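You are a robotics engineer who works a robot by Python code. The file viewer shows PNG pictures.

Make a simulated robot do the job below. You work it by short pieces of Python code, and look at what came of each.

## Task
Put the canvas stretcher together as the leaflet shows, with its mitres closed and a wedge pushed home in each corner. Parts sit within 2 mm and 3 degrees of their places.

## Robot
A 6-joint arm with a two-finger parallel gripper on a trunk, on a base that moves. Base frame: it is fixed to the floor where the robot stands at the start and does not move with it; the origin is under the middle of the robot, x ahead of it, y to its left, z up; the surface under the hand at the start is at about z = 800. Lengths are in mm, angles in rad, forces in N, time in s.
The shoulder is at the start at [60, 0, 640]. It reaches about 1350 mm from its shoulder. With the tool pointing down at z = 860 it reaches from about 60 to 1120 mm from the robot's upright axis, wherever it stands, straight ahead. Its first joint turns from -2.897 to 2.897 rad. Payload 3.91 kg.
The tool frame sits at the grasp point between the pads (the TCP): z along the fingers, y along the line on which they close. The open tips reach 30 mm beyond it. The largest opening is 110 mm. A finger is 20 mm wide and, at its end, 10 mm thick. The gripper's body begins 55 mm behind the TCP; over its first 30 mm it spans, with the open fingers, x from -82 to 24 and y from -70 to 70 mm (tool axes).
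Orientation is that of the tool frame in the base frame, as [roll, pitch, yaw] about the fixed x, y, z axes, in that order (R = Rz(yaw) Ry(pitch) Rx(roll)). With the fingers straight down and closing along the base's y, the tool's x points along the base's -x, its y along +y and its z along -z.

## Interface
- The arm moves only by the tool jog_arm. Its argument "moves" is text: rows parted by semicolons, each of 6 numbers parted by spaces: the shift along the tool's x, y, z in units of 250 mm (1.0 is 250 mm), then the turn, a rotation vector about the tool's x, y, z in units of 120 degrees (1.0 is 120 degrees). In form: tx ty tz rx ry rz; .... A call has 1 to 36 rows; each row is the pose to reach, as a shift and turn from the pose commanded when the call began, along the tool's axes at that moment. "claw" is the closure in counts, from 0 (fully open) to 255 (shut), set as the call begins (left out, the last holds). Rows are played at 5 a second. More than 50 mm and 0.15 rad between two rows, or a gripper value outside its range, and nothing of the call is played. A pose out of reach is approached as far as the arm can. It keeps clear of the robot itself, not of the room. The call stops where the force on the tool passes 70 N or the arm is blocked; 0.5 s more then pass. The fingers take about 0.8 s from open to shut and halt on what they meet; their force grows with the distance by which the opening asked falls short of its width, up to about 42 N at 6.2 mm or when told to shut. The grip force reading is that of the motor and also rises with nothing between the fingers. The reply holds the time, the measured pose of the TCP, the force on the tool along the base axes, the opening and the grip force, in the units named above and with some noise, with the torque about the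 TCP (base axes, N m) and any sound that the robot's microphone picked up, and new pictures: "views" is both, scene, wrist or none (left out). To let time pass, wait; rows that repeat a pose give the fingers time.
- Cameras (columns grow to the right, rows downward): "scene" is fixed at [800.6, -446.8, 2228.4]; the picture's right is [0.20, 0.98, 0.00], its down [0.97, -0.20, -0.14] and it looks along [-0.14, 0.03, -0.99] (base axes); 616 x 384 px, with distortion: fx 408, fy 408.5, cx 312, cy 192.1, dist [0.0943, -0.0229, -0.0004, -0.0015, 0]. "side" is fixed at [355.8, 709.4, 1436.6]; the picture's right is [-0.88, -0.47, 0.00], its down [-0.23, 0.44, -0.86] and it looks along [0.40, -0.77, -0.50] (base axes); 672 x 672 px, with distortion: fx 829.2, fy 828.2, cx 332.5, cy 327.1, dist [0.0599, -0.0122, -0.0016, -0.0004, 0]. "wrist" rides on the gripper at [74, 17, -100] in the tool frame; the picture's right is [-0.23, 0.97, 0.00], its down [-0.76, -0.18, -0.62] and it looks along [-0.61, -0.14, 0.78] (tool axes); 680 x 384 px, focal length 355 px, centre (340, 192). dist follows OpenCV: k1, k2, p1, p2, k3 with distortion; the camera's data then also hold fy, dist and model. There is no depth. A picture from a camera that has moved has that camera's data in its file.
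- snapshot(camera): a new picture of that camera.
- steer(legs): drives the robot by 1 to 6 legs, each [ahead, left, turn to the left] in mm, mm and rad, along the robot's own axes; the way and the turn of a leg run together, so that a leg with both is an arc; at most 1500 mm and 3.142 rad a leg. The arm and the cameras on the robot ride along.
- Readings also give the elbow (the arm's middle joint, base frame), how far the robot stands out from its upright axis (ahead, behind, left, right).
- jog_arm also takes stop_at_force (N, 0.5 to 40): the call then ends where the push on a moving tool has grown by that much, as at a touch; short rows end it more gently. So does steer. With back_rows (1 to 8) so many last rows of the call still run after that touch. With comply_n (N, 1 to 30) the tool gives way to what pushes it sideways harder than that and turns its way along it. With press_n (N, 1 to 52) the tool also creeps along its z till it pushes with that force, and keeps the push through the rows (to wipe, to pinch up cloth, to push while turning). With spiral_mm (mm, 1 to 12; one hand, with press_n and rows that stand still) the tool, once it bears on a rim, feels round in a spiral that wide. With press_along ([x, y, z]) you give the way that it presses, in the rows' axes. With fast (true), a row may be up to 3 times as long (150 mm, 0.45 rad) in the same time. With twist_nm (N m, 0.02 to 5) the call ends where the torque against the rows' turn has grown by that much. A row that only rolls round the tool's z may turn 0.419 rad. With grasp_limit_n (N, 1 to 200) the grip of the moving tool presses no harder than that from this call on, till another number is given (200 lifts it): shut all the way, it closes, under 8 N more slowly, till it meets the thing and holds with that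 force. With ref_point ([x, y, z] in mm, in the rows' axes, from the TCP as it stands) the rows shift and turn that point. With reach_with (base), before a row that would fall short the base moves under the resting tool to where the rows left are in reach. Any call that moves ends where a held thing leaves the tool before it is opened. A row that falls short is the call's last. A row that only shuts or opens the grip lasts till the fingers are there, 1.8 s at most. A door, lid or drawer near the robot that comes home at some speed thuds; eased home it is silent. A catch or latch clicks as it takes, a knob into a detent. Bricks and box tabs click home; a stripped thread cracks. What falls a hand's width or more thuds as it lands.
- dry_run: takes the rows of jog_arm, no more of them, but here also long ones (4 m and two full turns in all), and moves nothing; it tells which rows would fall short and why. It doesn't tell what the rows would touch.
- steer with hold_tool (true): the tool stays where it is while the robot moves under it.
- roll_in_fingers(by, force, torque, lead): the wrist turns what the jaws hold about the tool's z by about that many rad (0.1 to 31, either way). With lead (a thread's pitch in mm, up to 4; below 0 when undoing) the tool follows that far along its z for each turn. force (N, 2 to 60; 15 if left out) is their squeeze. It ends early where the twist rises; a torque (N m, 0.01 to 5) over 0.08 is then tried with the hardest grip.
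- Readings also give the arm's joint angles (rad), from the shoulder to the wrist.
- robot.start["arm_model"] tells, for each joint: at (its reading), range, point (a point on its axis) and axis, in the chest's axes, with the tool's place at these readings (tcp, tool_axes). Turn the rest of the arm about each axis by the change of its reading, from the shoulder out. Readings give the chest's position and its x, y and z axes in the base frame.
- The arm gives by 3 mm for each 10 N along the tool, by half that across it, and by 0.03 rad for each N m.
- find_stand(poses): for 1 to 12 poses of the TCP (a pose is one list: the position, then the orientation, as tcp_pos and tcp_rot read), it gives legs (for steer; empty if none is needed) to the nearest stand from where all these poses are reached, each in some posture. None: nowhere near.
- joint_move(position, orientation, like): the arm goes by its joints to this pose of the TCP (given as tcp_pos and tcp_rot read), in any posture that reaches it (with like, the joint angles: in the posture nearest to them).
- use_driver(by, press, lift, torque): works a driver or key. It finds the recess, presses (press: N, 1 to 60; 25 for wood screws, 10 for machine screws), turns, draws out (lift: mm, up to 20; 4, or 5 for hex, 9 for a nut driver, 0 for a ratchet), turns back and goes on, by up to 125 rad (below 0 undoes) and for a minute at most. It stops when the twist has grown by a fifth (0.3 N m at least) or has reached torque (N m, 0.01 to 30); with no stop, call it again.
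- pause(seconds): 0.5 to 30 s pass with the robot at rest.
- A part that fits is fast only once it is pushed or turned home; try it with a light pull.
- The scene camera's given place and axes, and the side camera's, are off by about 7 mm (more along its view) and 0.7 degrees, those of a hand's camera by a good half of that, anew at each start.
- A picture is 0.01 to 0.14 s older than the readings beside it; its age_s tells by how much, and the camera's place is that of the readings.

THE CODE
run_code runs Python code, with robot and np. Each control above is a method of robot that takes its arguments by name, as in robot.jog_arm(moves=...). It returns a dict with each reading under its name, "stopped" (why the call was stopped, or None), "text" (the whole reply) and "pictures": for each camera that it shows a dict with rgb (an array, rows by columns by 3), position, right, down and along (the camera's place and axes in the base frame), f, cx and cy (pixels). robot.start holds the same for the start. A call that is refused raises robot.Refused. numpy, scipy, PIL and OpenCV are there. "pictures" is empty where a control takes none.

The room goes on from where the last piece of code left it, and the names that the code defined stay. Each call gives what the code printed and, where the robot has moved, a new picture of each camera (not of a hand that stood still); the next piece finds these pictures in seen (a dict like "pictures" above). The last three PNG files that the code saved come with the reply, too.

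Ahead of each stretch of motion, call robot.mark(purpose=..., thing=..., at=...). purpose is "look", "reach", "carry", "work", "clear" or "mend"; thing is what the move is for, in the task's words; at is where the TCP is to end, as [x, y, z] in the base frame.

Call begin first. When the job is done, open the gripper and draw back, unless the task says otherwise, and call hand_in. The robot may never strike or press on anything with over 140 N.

Request:
begin()

```text
The code runs in /workdir/runs/start0.
time_s: 0.0
tcp_pos: [715.5, -374.5, 1112.4]
tcp_rot: [-3.139, -0.001, 3.14]
wrist_force: [0.1, 0.4, -0.3]
wrist_torque: [0.03, 0.01, -0.02]
opening: 110.1
grip_force: 0.1
joint angles: [0.52, 0.291, 0.0, 1.129, -0.002, 1.717, -0.52]
elbow: [245.8, -106.3, 1194.2]
robot x, y, heading: [1.4, 4.1, 0.0]
stands out: [838.0, 305.0, 305.0, 444.0]
chest position: [63.0, -1.1, 638.7]
chest axes: [[1.0, 0.0, -0.0039], [0.0, 1.0, 0.0017], [0.0039, -0.0017, 1.0]]
at 0 s; pictures: scene, wrist, side
```

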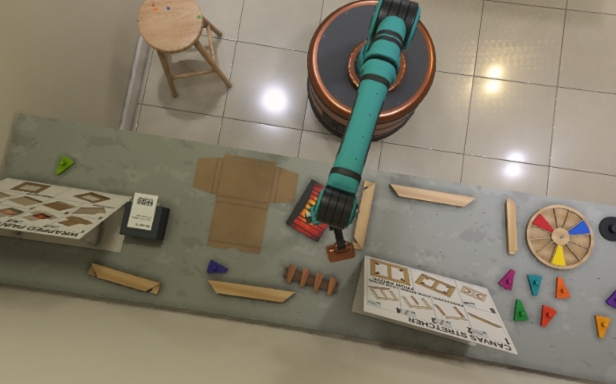

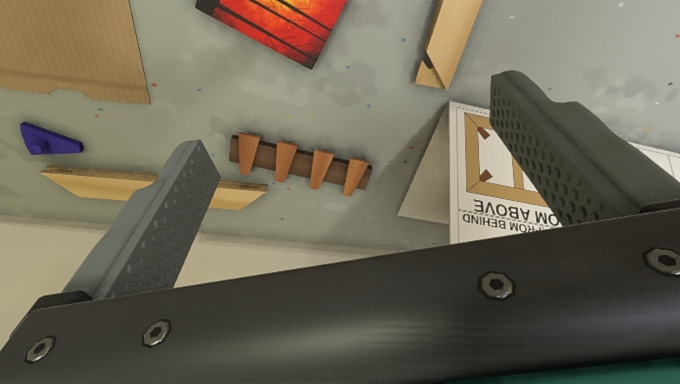

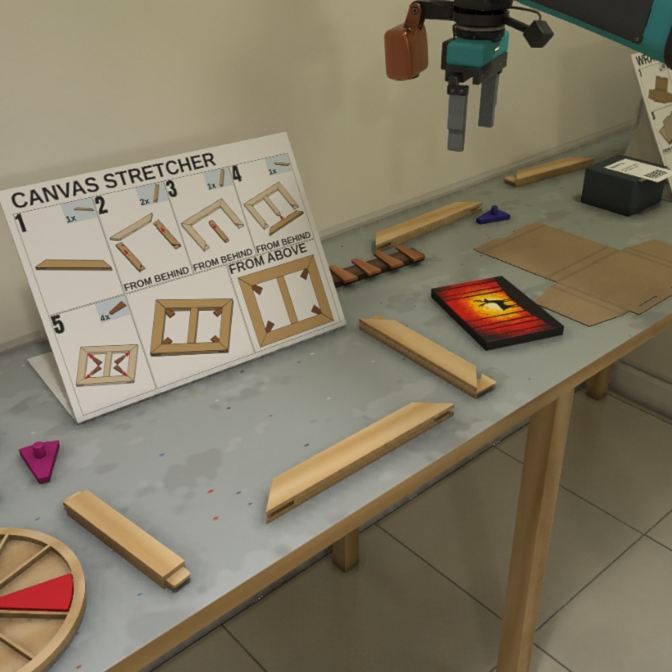

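```python
import numpy as np, cv2
from PIL import Image
st=robot.start
print(st.keys())
for k,v in st['pictures'].items():
    print(k,{a:(b if a!='rgb' else b.shape) for a,b in v.items()})
print(st['arm_model'])
print(st['text'])
def crop(im,x0,y0,x1,y1,s,name):
    Image.fromarray(im[y0:y1,x0:x1]).resize((int((x1-x0)*s),int((y1-y0)*s)),Image.LANCZOS).save(name)
side=st['pictures']['side']['rgb'];scene=st['pictures']['scene']['rgb']
crop(side,0,120,350,430,4,'a.png')
crop(scene,60,150,616,384,3,'b.png')
crop(side,220,140,672,540,3,'c.png')
```

```text
dict_keys(['stopped', 'text', 'time_s', 'tcp_pos', 'tcp_rot', 'wrist_force', 'wrist_torque', 'opening', 'grip_force', 'joint angles', 'elbow', 'robot x, y, heading', 'stands out', 'chest position', 'chest axes', 'pictures', 'arm_model'])
scene {'position': array([ 800.6, -446.8, 2228.4]), 'right': array([0.1988, 0.98  , 0.    ]), 'down': array([ 0.9702, -0.1968, -0.1416]), 'along': array([-0.1387,  0.0281, -0.9899]), 'f': 408.0, 'cx': 312.0, 'cy': 192.1, 'fy': 408.5, 'dist': array([ 0.0943, -0.0229, -0.0004, -0.0015,  0.    ]), 'model': 'radial', 'age_s': 0.04, 'rgb': (384, 616, 3)}
wrist {'position': array([ 640.7, -356.9, 1212.7]), 'right': array([ 2.269e-01,  9.739e-01, -4.000e-04]), 'down': array([ 0.7619, -0.1773,  0.623 ]), 'along': array([ 0.6067, -0.1417, -0.7822]), 'f': 354.7, 'cx': 340.0, 'cy': 192.0, 'age_s': 0.027, 'rgb': (384, 680, 3)}
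side {'position': array([ 355.8,  709.4, 1436.6]), 'right': array([-0.8849, -0.4658,  0.    ]), 'down': array([-0.2337,  0.444 , -0.865 ]), 'along': array([ 0.4029, -0.7654, -0.5018]), 'f': 829.2, 'cx': 332.5, 'cy': 327.1, 'fy': 828.2, 'dist': array([ 0.0599, -0.0122, -0.0016, -0.0004,  0.    ]), 'model': 'radial', 'age_s': 0.054, 'rgb': (672, 672, 3)}
{'at': [0.51941, 0.29164, 0.0, 1.12905, -0.00087, 1.71723, -0.51958], 'range': [[-2.86234, 2.86234], [-1.46608, 2.05949], [0.0, 0.0], [0.03491, 2.56563], [-2.86234, 2.86234], [-2.00713, 2.00713], [-3.00197, 3.00197]], 'point': [[-1.9, 0.8, -149.2], [-2.5, 1.1, 0.8], [41.2, -24.0, 171.3], [181.8, -104.6, 556.1], [325.8, -187.0, 628.7], [644.9, -369.5, 685.9], [645.4, -369.8, 615.9]], 'axis': [[0.0039, -0.0017, -1.0], [0.4964, 0.8681, 0.0005], [0.0, 0.0, 0.0], [0.4964, 0.8681, 0.0005], [0.8578, -0.4905, 0.1537], [0.4965, 0.868, -0.0005], [0.0066, -0.0043, -1.0]], 'slides': [False, False, False, False, False, False, False], 'tcp': [646.3, -370.4, 480.9], 'tool_axes': [[-1.0, 0.0, -0.0066], [0.0001, 1.0, -0.0043], [0.0066, -0.0043, -1.0]]}
time_s: 0.0
tcp_pos: [715.5, -374.5, 1112.4]
tcp_rot: [-3.139, -0.001, 3.14]
wrist_force: [0.1, 0.4, -0.3]
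wrist_torque: [0.03, 0.01, -0.02]
opening: 110.1
grip_force: 0.1
joint angles: [0.52, 0.291, 0.0, 1.129, -0.002, 1.717, -0.52]
elbow: [245.8, -106.3, 1194.2]
robot x, y, heading: [1.4, 4.1, 0.0]
stands out: [838.0, 305.0, 305.0, 444.0]
chest position: [63.0, -1.1, 638.7]
chest axes: [[1.0, 0.0, -0.0039], [0.0, 1.0, 0.0017], [0.0039, -0.0017, 1.0]]
at 0 s; pictures: a.png, b.png, c.png
```

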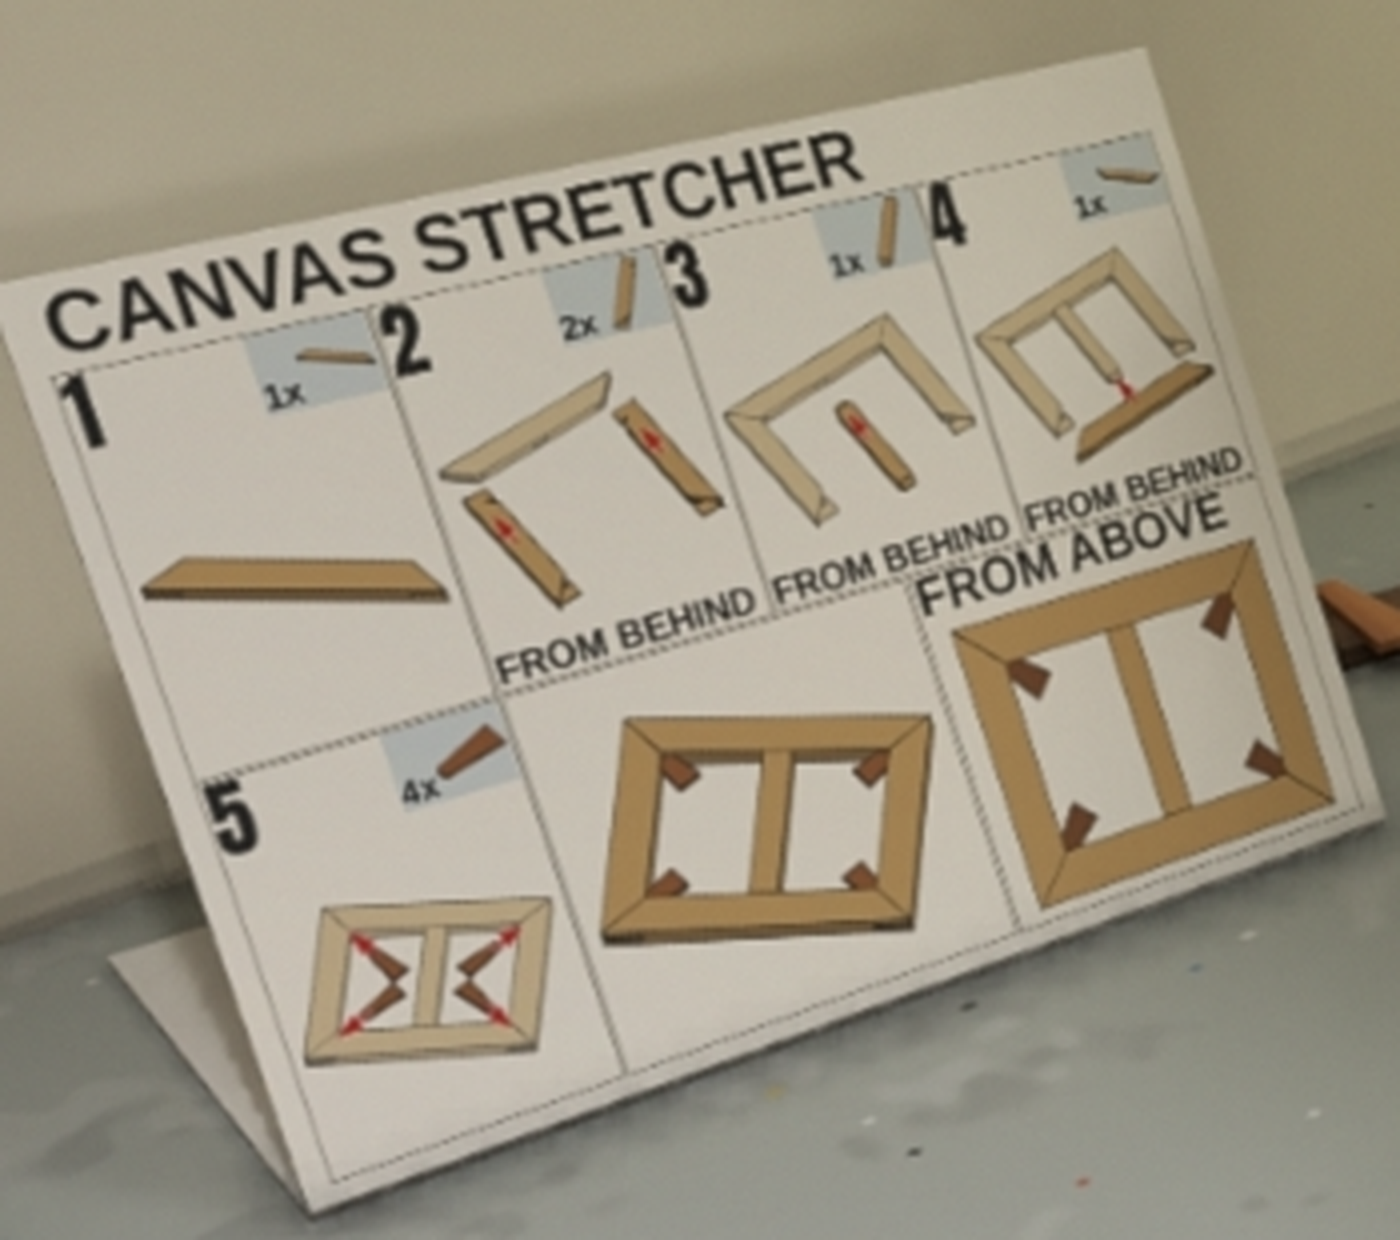

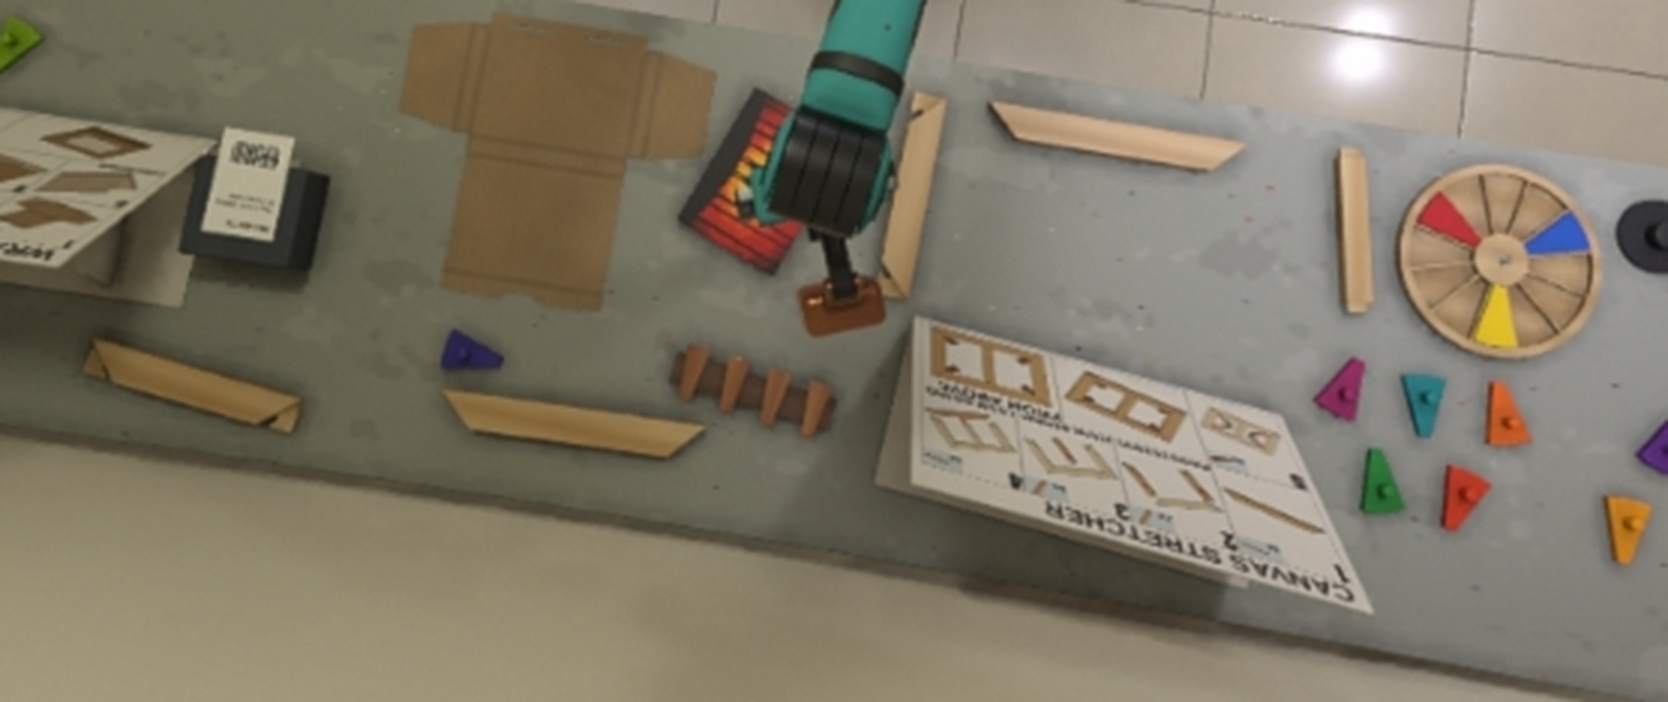

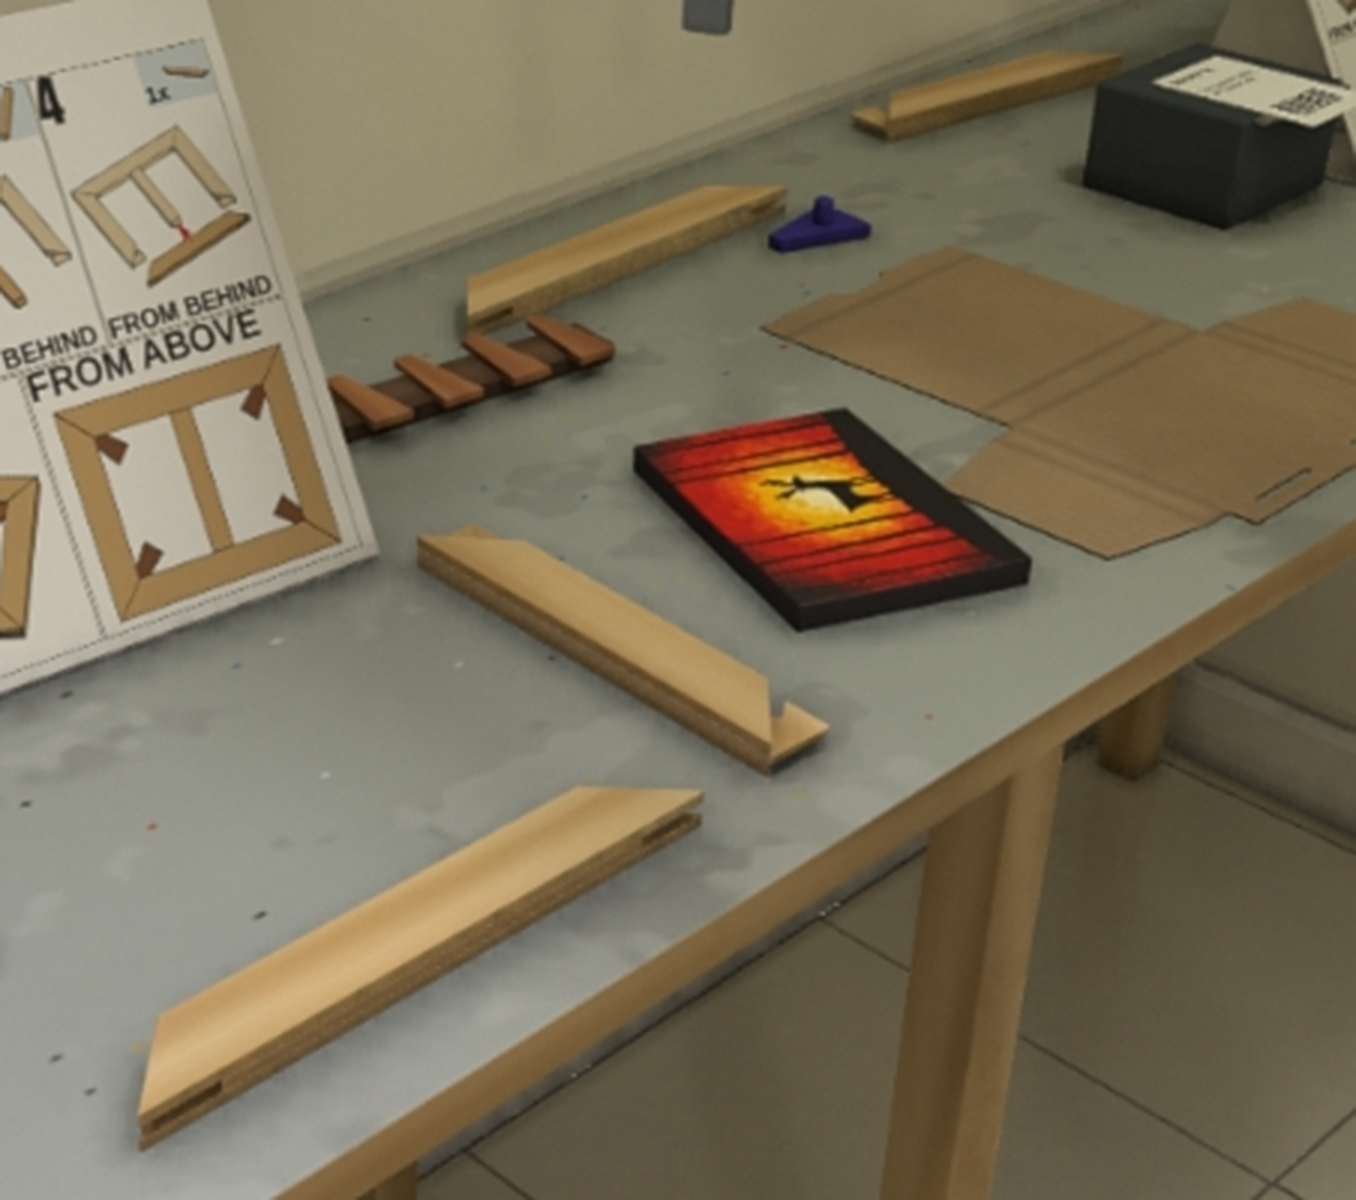

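```python
from scipy.spatial.transform import Rotation as Rot
from PIL import ImageDraw
def snap(cam,n=1):
    ims=[]
    for i in range(n):
        r=robot.snapshot(camera=cam)
        p=r['pictures'][cam]; ims.append(p['rgb'].astype(np.float32))
    p=dict(p); p['rgb']=np.clip(np.mean(ims,0),0,255).astype(np.uint8); p['rgbf']=np.mean(ims,0)
    return p
def Kd(c):
    return np.array([[c['f'],0,c['cx']],[0,c.get('fy',c['f']),c['cy']],[0,0,1.]]), np.array(c.get('dist',np.zeros(5)),float)
def RC(c):
    R=np.array([c['right'],c['down'],c['along']],float)
    u,_,vt=np.linalg.svd(R); return u@vt
def proj(c,P):
    P=np.asarray(P,float); sh=P.shape[:-1]
    X=(P.reshape(-1,3)-c['position'])@RC(c).T
    x=X[:,0]/X[:,2];y=X[:,1]/X[:,2]
    K,d=Kd(c); r2=x*x+y*y; rad=1+d[0]*r2+d[1]*r2**2+d[4]*r2**3
    xd=x*rad+2*d[2]*x*y+d[3]*(r2+2*x*x); yd=y*rad+d[2]*(r2+2*y*y)+2*d[3]*x*y
    out=np.stack([K[0,0]*xd+K[0,2],K[1,1]*yd+K[1,2]],-1)
    out[X[:,2]<=1]=-1e4
    return out.reshape(sh+(2,))
def ray(c,uv):
    K,d=Kd(c)
    n=cv2.undistortPoints(np.array(uv,float).reshape(-1,1,2),K,d).reshape(-1,2)
    v=np.c_[n,np.ones(len(n))]@RC(c)
    return v/np.linalg.norm(v,axis=1,keepdims=True)
def onz(c,uv,z):
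    v=ray(c,uv); t=(z-c['position'][2])/v[:,2]
    return c['position']+v*t[:,None]
def tri(cs,uvs):
    A=np.zeros((3,3));b=np.zeros(3)
    for c,uv in zip(cs,uvs):
        v=ray(c,uv)[0];M=np.eye(3)-np.outer(v,v);A+=M;b+=M@c['position']
    P=np.linalg.solve(A,b)
    return P,[np.round(proj(c,P)-uv,1) for c,uv in zip(cs,uvs)]
def ortho(c,x0,x1,y0,y1,z,s,name=None,grid=50):
    # picture: right = +y, down = +x
    ys=y0+(np.arange(int((y1-y0)*s))+.5)/s; xs=x0+(np.arange(int((x1-x0)*s))+.5)/s
    Y,X=np.meshgrid(ys,xs)
    uv=proj(c,np.stack([X,Y,np.full_like(X,z)],-1)).astype(np.float32)
    im=cv2.remap(c['rgb'],uv[...,0],uv[...,1],cv2.INTER_CUBIC)
    I=Image.fromarray(im)
    if grid:
        d=ImageDraw.Draw(I,'RGBA')
        for x in np.arange(np.ceil(x0/grid)*grid,x1,grid):
            d.line([(0,(x-x0)*s),(I.width,(x-x0)*s)],fill=(0,255,255,60)); d.text((2,(x-x0)*s),'%d'%x,fill=(255,255,0,255))
        for y in np.arange(np.ceil(y0/grid)*grid,y1,grid):
            d.line([((y-y0)*s,0),((y-y0)*s,I.height)],fill=(0,255,255,60)); d.text(((y-y0)*s+2,2),'%d'%y,fill=(255,255,0,255))
    if name: I.save(name)
    return I
S0=snap('scene',8);D0=snap('side',8);W0=snap('wrist',8)
ortho(S0,350,1150,-1400,500,818,0.9,'a.png',100)
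ortho(D0,400,1100,-700,450,818,1.4,'b.png',100)
crop(W0['rgb'],0,0,500,260,3,'c.png')
```

```text
at 0 s; pictures: a.png, b.png, c.png
```

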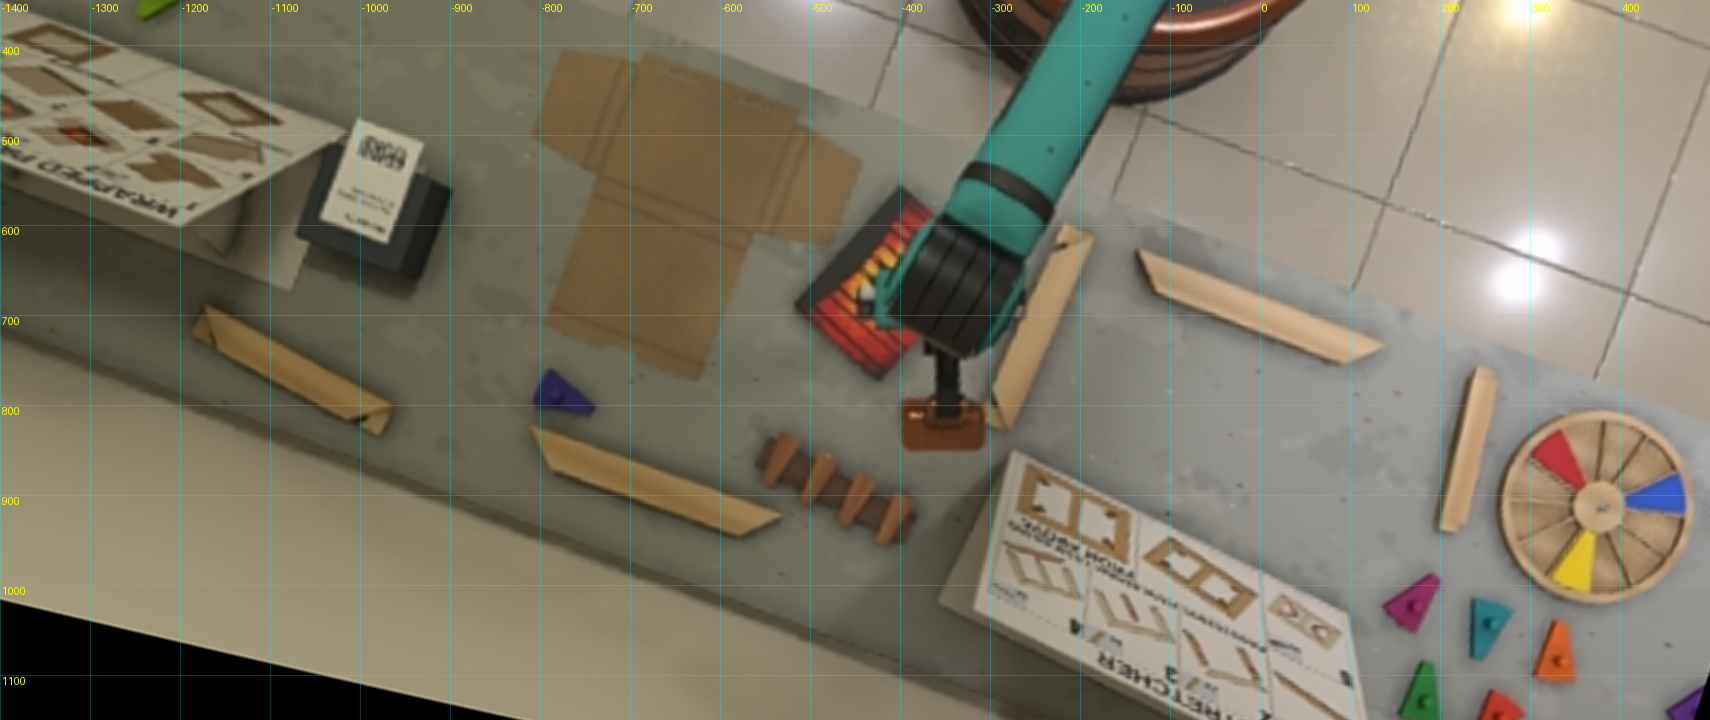

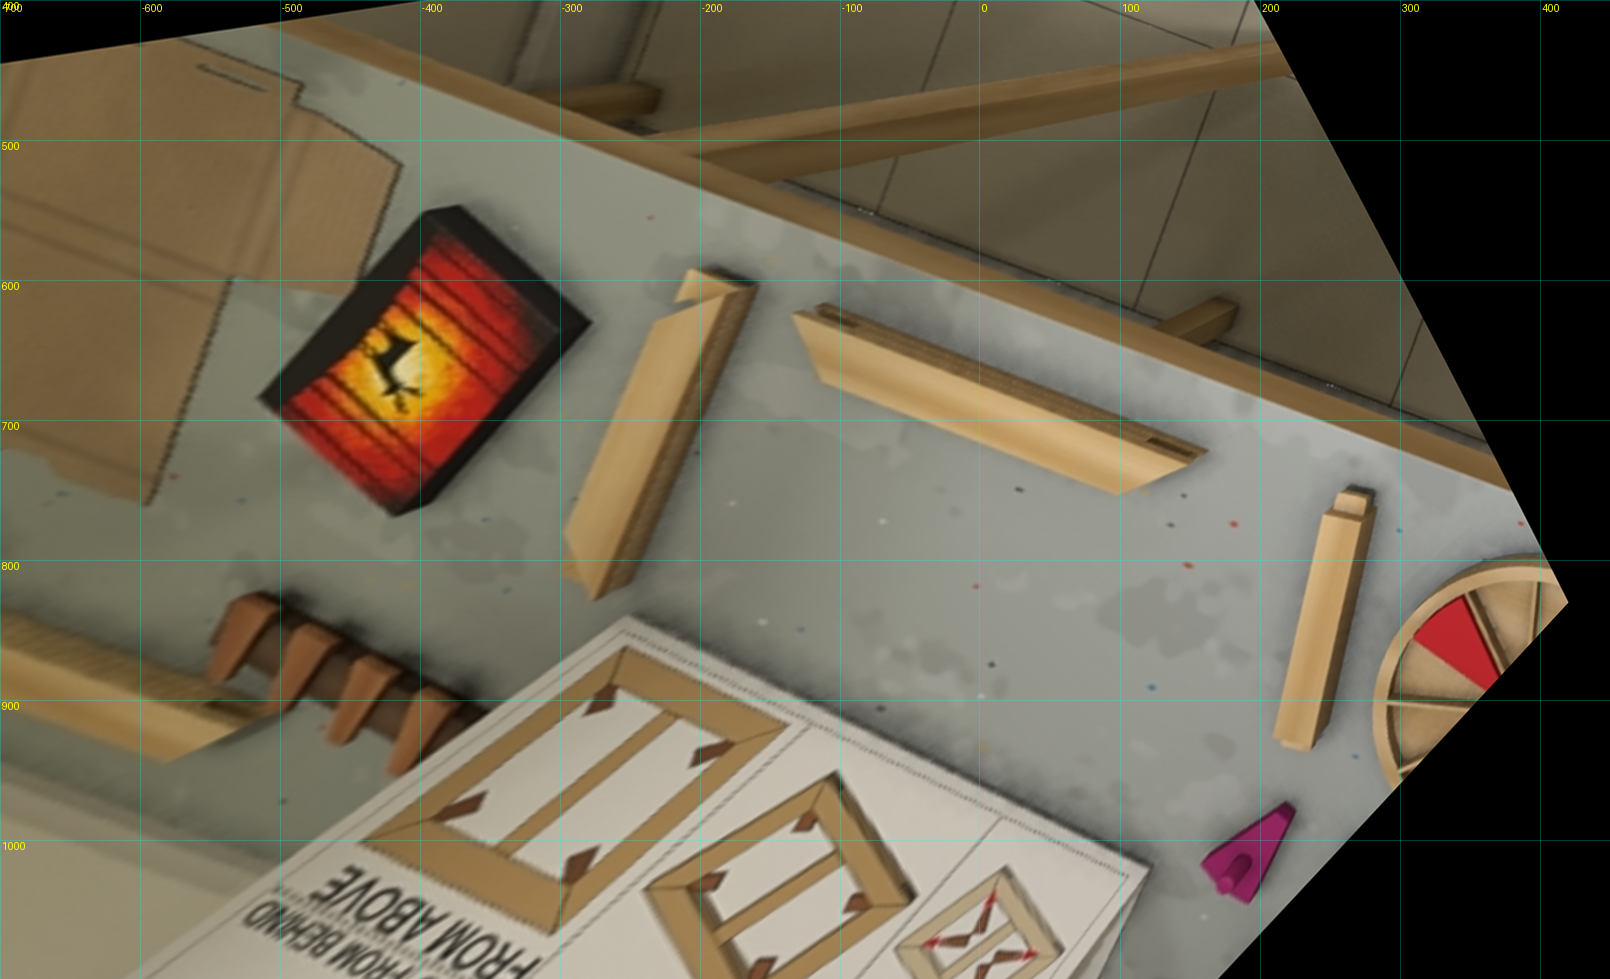

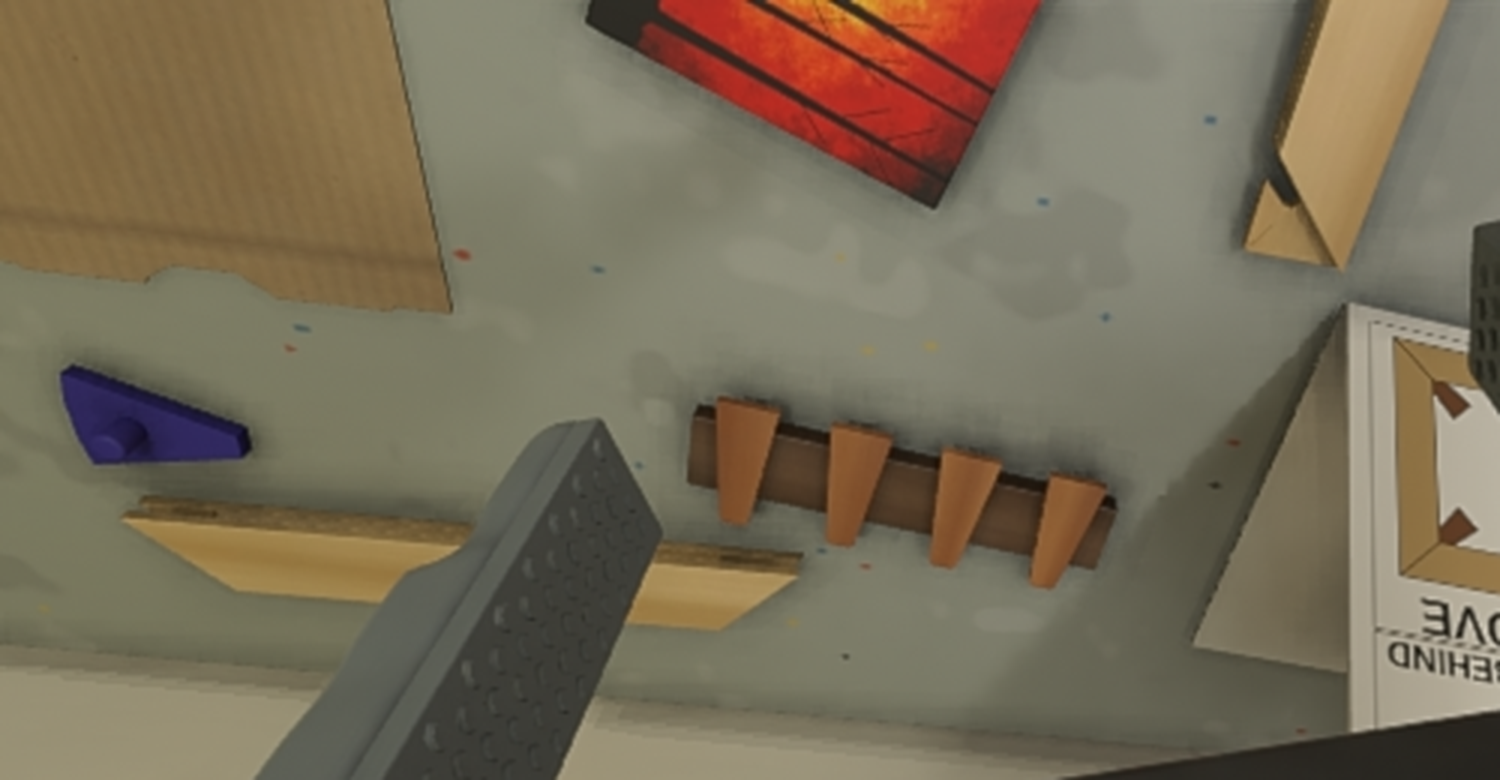

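```python
def zoom(c,x0,y0,x1,y1,s,name=None,step=10,gamma=1.0):
    im=c['rgb'][y0:y1,x0:x1]
    if gamma!=1: im=(255*(im/255.)**gamma).astype(np.uint8)
    I=Image.fromarray(im).resize((int((x1-x0)*s),int((y1-y0)*s)),Image.BICUBIC)
    d=ImageDraw.Draw(I,'RGBA')
    if step:
        for x in range(int(np.ceil(x0/step)*step),x1,step):
            X=(x-x0+.5)*s; d.line([(X,0),(X,I.height)],fill=(0,255,255,40)); d.text((X+1,1),str(x),fill=(255,255,0,255))
        for y in range(int(np.ceil(y0/step)*step),y1,step):
            Y=(y-y0+.5)*s; d.line([(0,Y),(I.width,Y)],fill=(0,255,255,40)); d.text((1,Y+1),str(y),fill=(255,255,0,255))
    if name: I.save(name)
    return I
zoom(S0,0,160,300,320,5,'a.png',20)
zoom(S0,280,160,600,370,5,'b.png',20)
zoom(D0,370,0,672,260,5,'c.png',20)
```

```text
at 0 s; pictures: a.png, b.png, c.png
```

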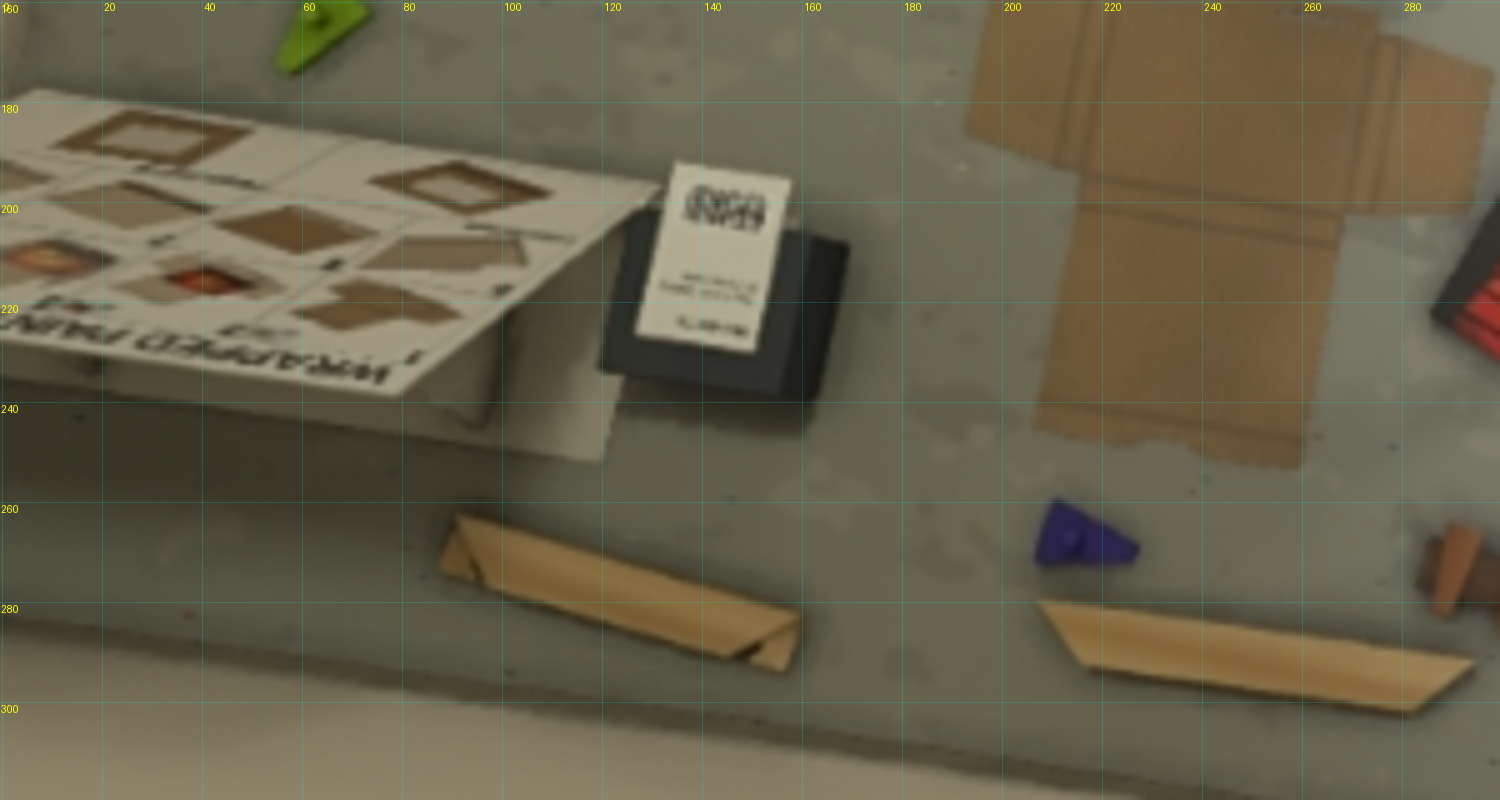

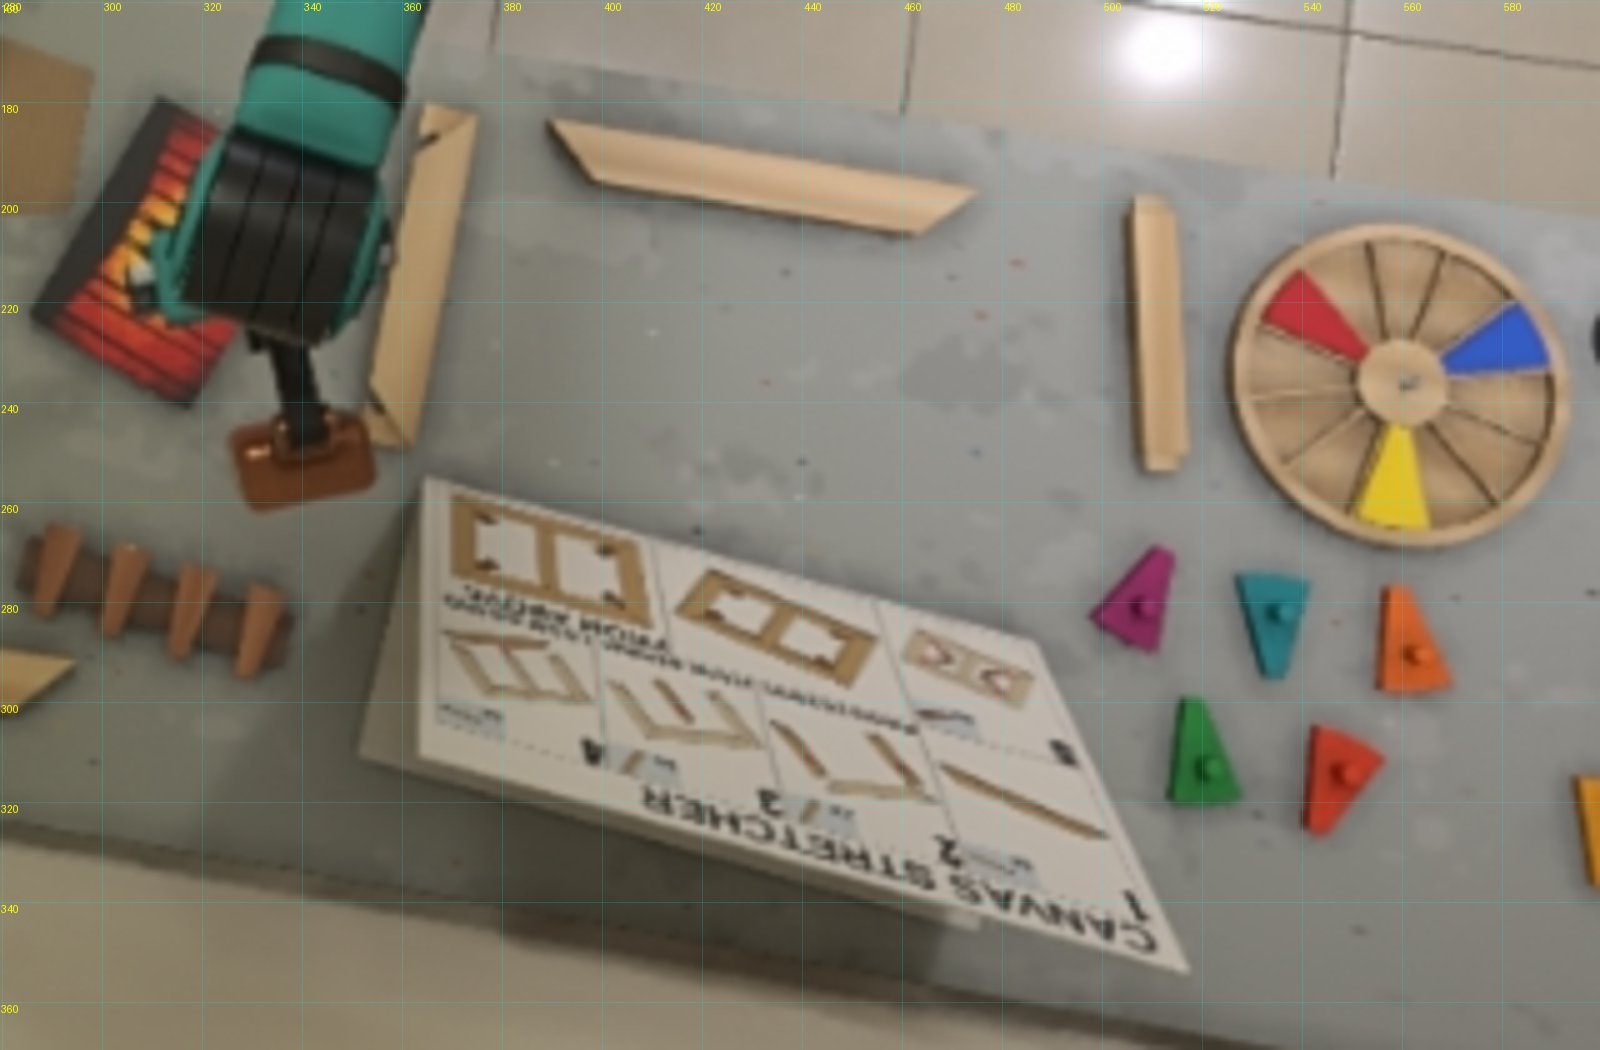

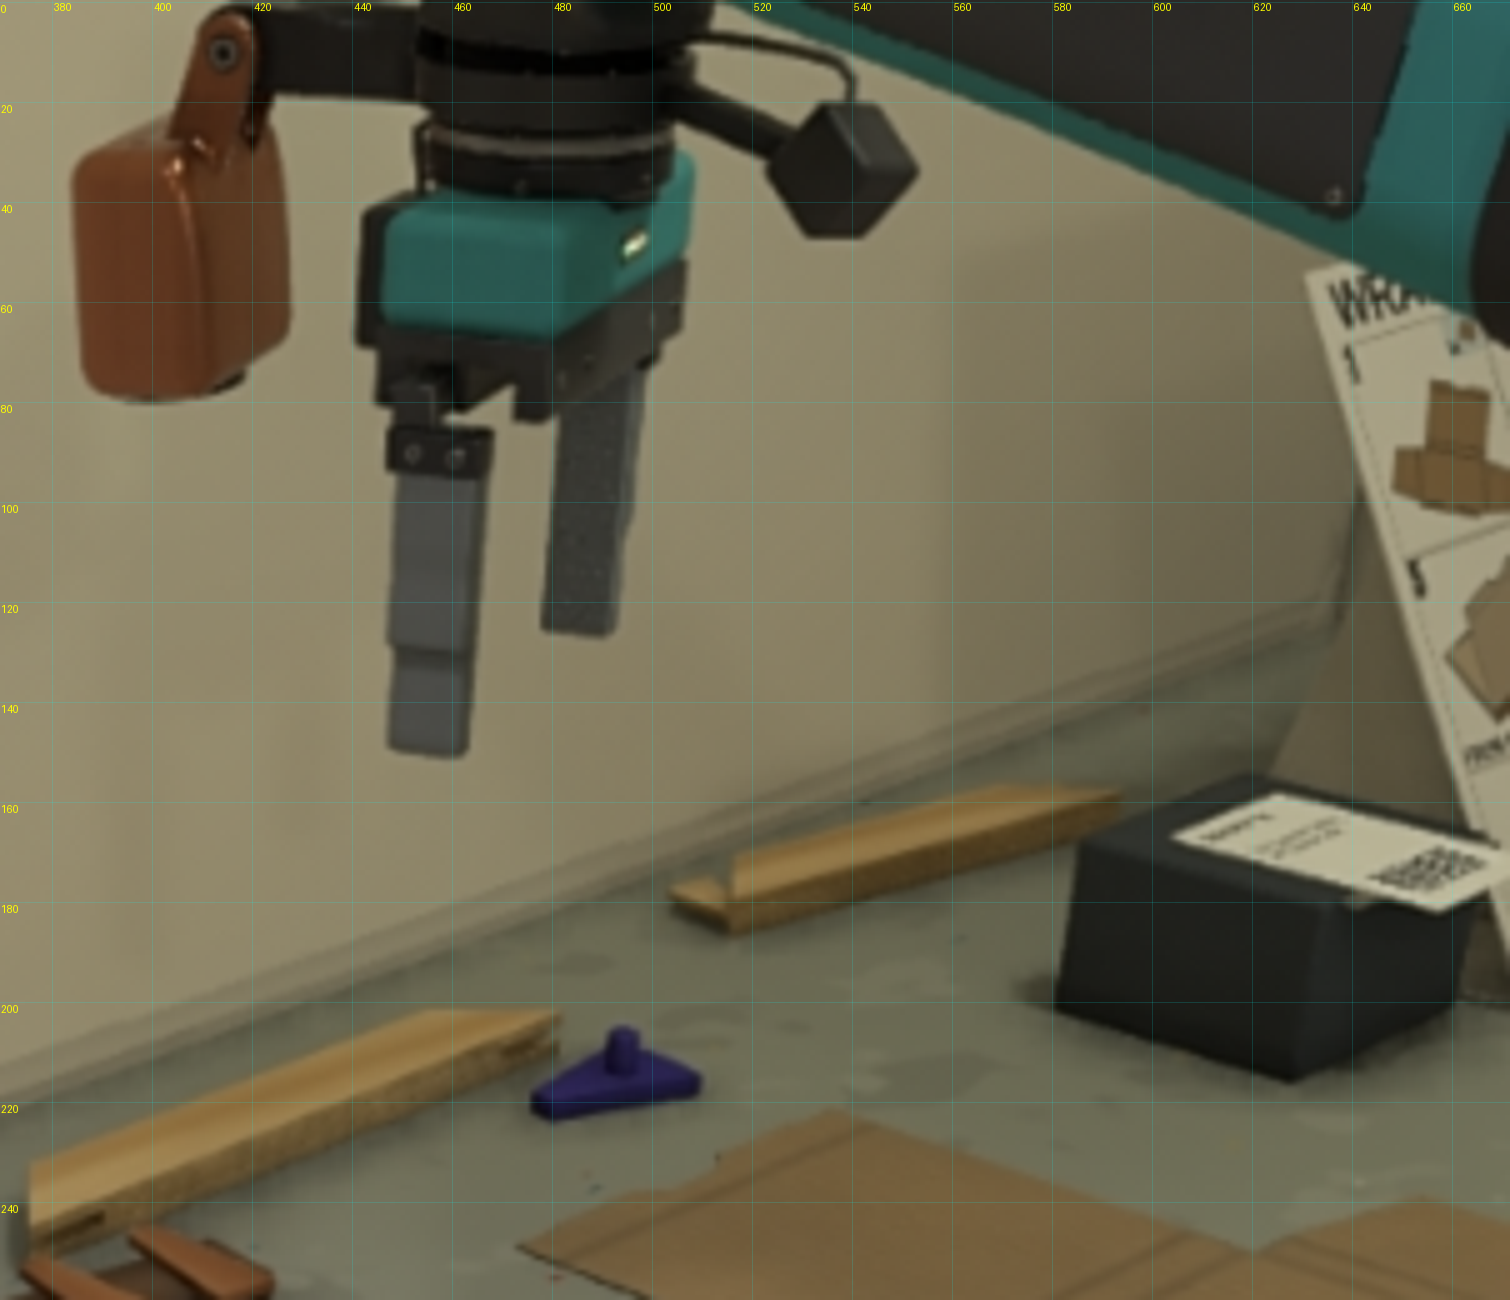

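```python
np.set_printoptions(precision=1,suppress=True,linewidth=160)
th=np.radians(-20); U=np.array([np.cos(th),np.sin(th),0]); V=np.array([-np.sin(th),np.cos(th),0])
def uv_(P): return np.array([P@U,P@V,P[2]])
pairs={'leaf1 top -y':((363.4,310.5),(287,132)),'leaf1 bot -y':((364.6,255.2),(344.5,324.5)),'leaf1 bot +y':((486,287.5),(78,423.5)),
'leaf2 top':((79,238.4),(630.5,54)),'A out -y':((389,183.6),(454.3,404.3)),'A out +y':((475,197.8),(266.5,512)),'A in -y':((398.6,195.4),(412.5,402.3)),'A in +y':((463.6,206.4),(272.5,478.5)),
'S2 out+y':((159.6,283),(516,179)),'S2 out-y':((91,262.4),(594,158.2)),'B out-y':((207,279.6),(482,202.5)),'B out+y':((294.6,292),(375.5,246)),'pod':((340,252),(405,40)),'card':((259.5,253),(473,249))}
for k,(a,b) in pairs.items():
    P,e=tri([S0,D0],[a,b]); print(k,P,'uv',uv_(P),e)
print('leaf1 top +y',onz(S0,(517.4,354),1065))
for p in [(365,168.5),(460,182),(546,195.5)]: print('edge',uv_(onz(S0,p,800)[0]))
for p in [(0,283),(100,298),(200,312.5),(300,327)]: print('rear',uv_(onz(S0,p,800)[0]))
print('leaf2 foot',onz(S0,(120,251.6),800),onz(S0,(131,196.4),800))
print('stool',onz(S0,(231,87),0),onz(S0,(176,96),0))
print('tips',proj(D0,np.array([[715.5,-374.5+60,1082.4],[715.5,-374.5-60,1082.4]])))
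```

```text
leaf1 top -y [ 986.3 -340.9 1064.7] uv [1043.4   17.  1064.7] [array([-0.2, -0.2]), array([-0.5, -0.1])]
leaf1 bot -y [ 851.7 -272.3  803.2] uv [893.5  35.4 803.2] [array([0., 0.]), array([0.1, 0. ])]
leaf1 bot +y [1035.8  104.4  800.3] uv [937.6 452.4 800.3] [array([0.6, 0.5]), array([1.8, 0.4])]
leaf2 top [  632.8 -1066.3  1070.6] uv [ 959.4 -785.6 1070.6] [array([-0.7, -1.4]), array([-2.4,  0.4])]
A out -y [ 625.5 -136.7  814.4] uv [634.5  85.4 814.4] [array([-0.2, -0.3]), array([-1., -0.])]
A out +y [734.3 142.4 811.3] uv [641.3 384.9 811.3] [array([0.1, 0.2]), array([0.6, 0.1])]
A in -y [ 673.4 -113.7  816.1] uv [671.6 123.4 816.1] [array([-0.1, -0.2]), array([-0.5, -0. ])]
A in +y [755.4  95.7 814.5] uv [677.1 348.3 814.5] [array([0.1, 0.1]), array([0.3, 0. ])]
S2 out+y [ 799.2 -963.8  821.2] uv [1080.6 -632.3  821.2] [array([-0.3, -0.6]), array([-1.1,  0. ])]
S2 out-y [  685.  -1170.9   821.2] uv [1044.1 -866.   821.2] [array([-0.5, -0.9]), array([-1.6,  0.2])]
B out-y [ 821.2 -811.1  818.1] uv [1049.1 -481.3  818.1] [array([-0.3, -0.6]), array([-1.1,  0. ])]
B out+y [ 922.5 -531.5  815. ] uv [1048.7 -183.9  815. ] [array([-0.1, -0.2]), array([-0.4, -0. ])]
pod [ 817.6 -379.4 1204.2] uv [ 898.1  -76.9 1204.2] [array([-0., -0.]), array([-0., -0.])]
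card [ 771.5 -625.7  802.8] uv [ 939.  -324.1  802.8] [array([-0.1, -0.2]), array([-0.4, -0. ])]
leaf1 top +y [[1169.8   33.8 1065. ]]
edge [591.3  -2.3 800. ]
edge [590.7 332.5 800. ]
edge [595.3 623.1 800. ]
rear [ 1151.6 -1140.5   800. ]
rear [1158.1 -818.6  800. ]
rear [1160.7 -486.3  800. ]
rear [1159.5 -148.3  800. ]
leaf2 foot [[  670.7 -1084.4   800. ]] [[  490.6 -1024.    800. ]]
stool [[-191.8 -713.6    0. ]] [[ -197.1 -1023.4     0. ]]
tips [[451.9 152.3]
 [481.8 128.4]]
at 0 s; pictures: none, as the robot has not moved
```

```python
import json,pickle,time
VIEWS=[]
def Rof(r): return Rot.from_euler('xyz',r['tcp_rot']).as_matrix()
def Rdown(psi_deg,tilt_deg=0):
    return Rot.from_euler('z',psi_deg,degrees=True).as_matrix()@np.diag([-1.,1,-1])@Rot.from_euler('y',tilt_deg,degrees=True).as_matrix()
def psi_of(R): return np.degrees(np.arctan2(-R[1,0],-R[0,0]))
def look(name,n=6,cam='wrist'):
    ims=[];ps=[];Rs=[];cp=[];cr=[];fs=[];op=[]
    for i in range(n):
        r=robot.snapshot(camera=cam); p=r['pictures'][cam]; ims.append(p['rgb'].astype(np.float32))
        cp.append(p['position']);cr.append([p['right'],p['down'],p['along']])
        if 'tcp_pos' in r: ps.append(r['tcp_pos']);Rs.append(Rof(r));fs.append(r['wrist_force']);op.append(r['opening'])
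    c=dict(p); c['rgb']=np.clip(np.mean(ims,0)+.5,0,255).astype(np.uint8)
    c['position']=np.mean(cp,0); c['right'],c['down'],c['along']=np.mean(cr,0); c['name']=name; c['cam']=cam
    c['cp_sd']=np.std(cp,0)
    if ps:
        c['P']=np.mean(ps,0); c['R']=Rot.from_matrix(np.array(Rs)).mean().as_matrix(); c['Psd']=np.std(ps,0); c['F']=np.mean(fs,0); c['op']=np.mean(op)
    VIEWS.append(c); return c
w=look('start'); print(w.keys(), w['cp_sd'], w.get('P'), w.get('Psd'), w.get('F'))
print(robot.snapshot(camera='wrist')['text'])
robot.mark(purpose='reach',thing='short bar',at=[673,-233,833])
r=robot.steer(legs=[[80,-295,0]],hold_tool=True)
print(r['text'])
```

```text
dict_keys(['position', 'right', 'down', 'along', 'f', 'cx', 'cy', 'age_s', 'rgb', 'name', 'cam', 'cp_sd']) [0. 0. 0.] None None None
taken
time_s: 6.8
tcp_pos: [714.9, -383.2, 1111.9]
tcp_rot: [-3.139, -0.001, 3.139]
wrist_force: [0.2, 0.0, 0.7]
wrist_torque: [-0.03, -0.01, 0.0]
opening: 110.1
grip_force: 0.0
joint angles: [0.136, -0.019, 0.0, 1.515, -0.002, 1.644, -0.136]
elbow: [174.3, -307.0, 1233.2]
robot x, y, heading: [79.7, -301.4, -0.006]
stands out: [758.0, 305.0, 305.0, 305.0]
chest position: [142.3, -301.1, 639.4]
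chest axes: [[1.0, -0.0041, -0.0028], [0.0041, 1.0, 0.0002], [0.0028, -0.0002, 1.0]]
at 7 s; pictures: scene, wrist, side
```

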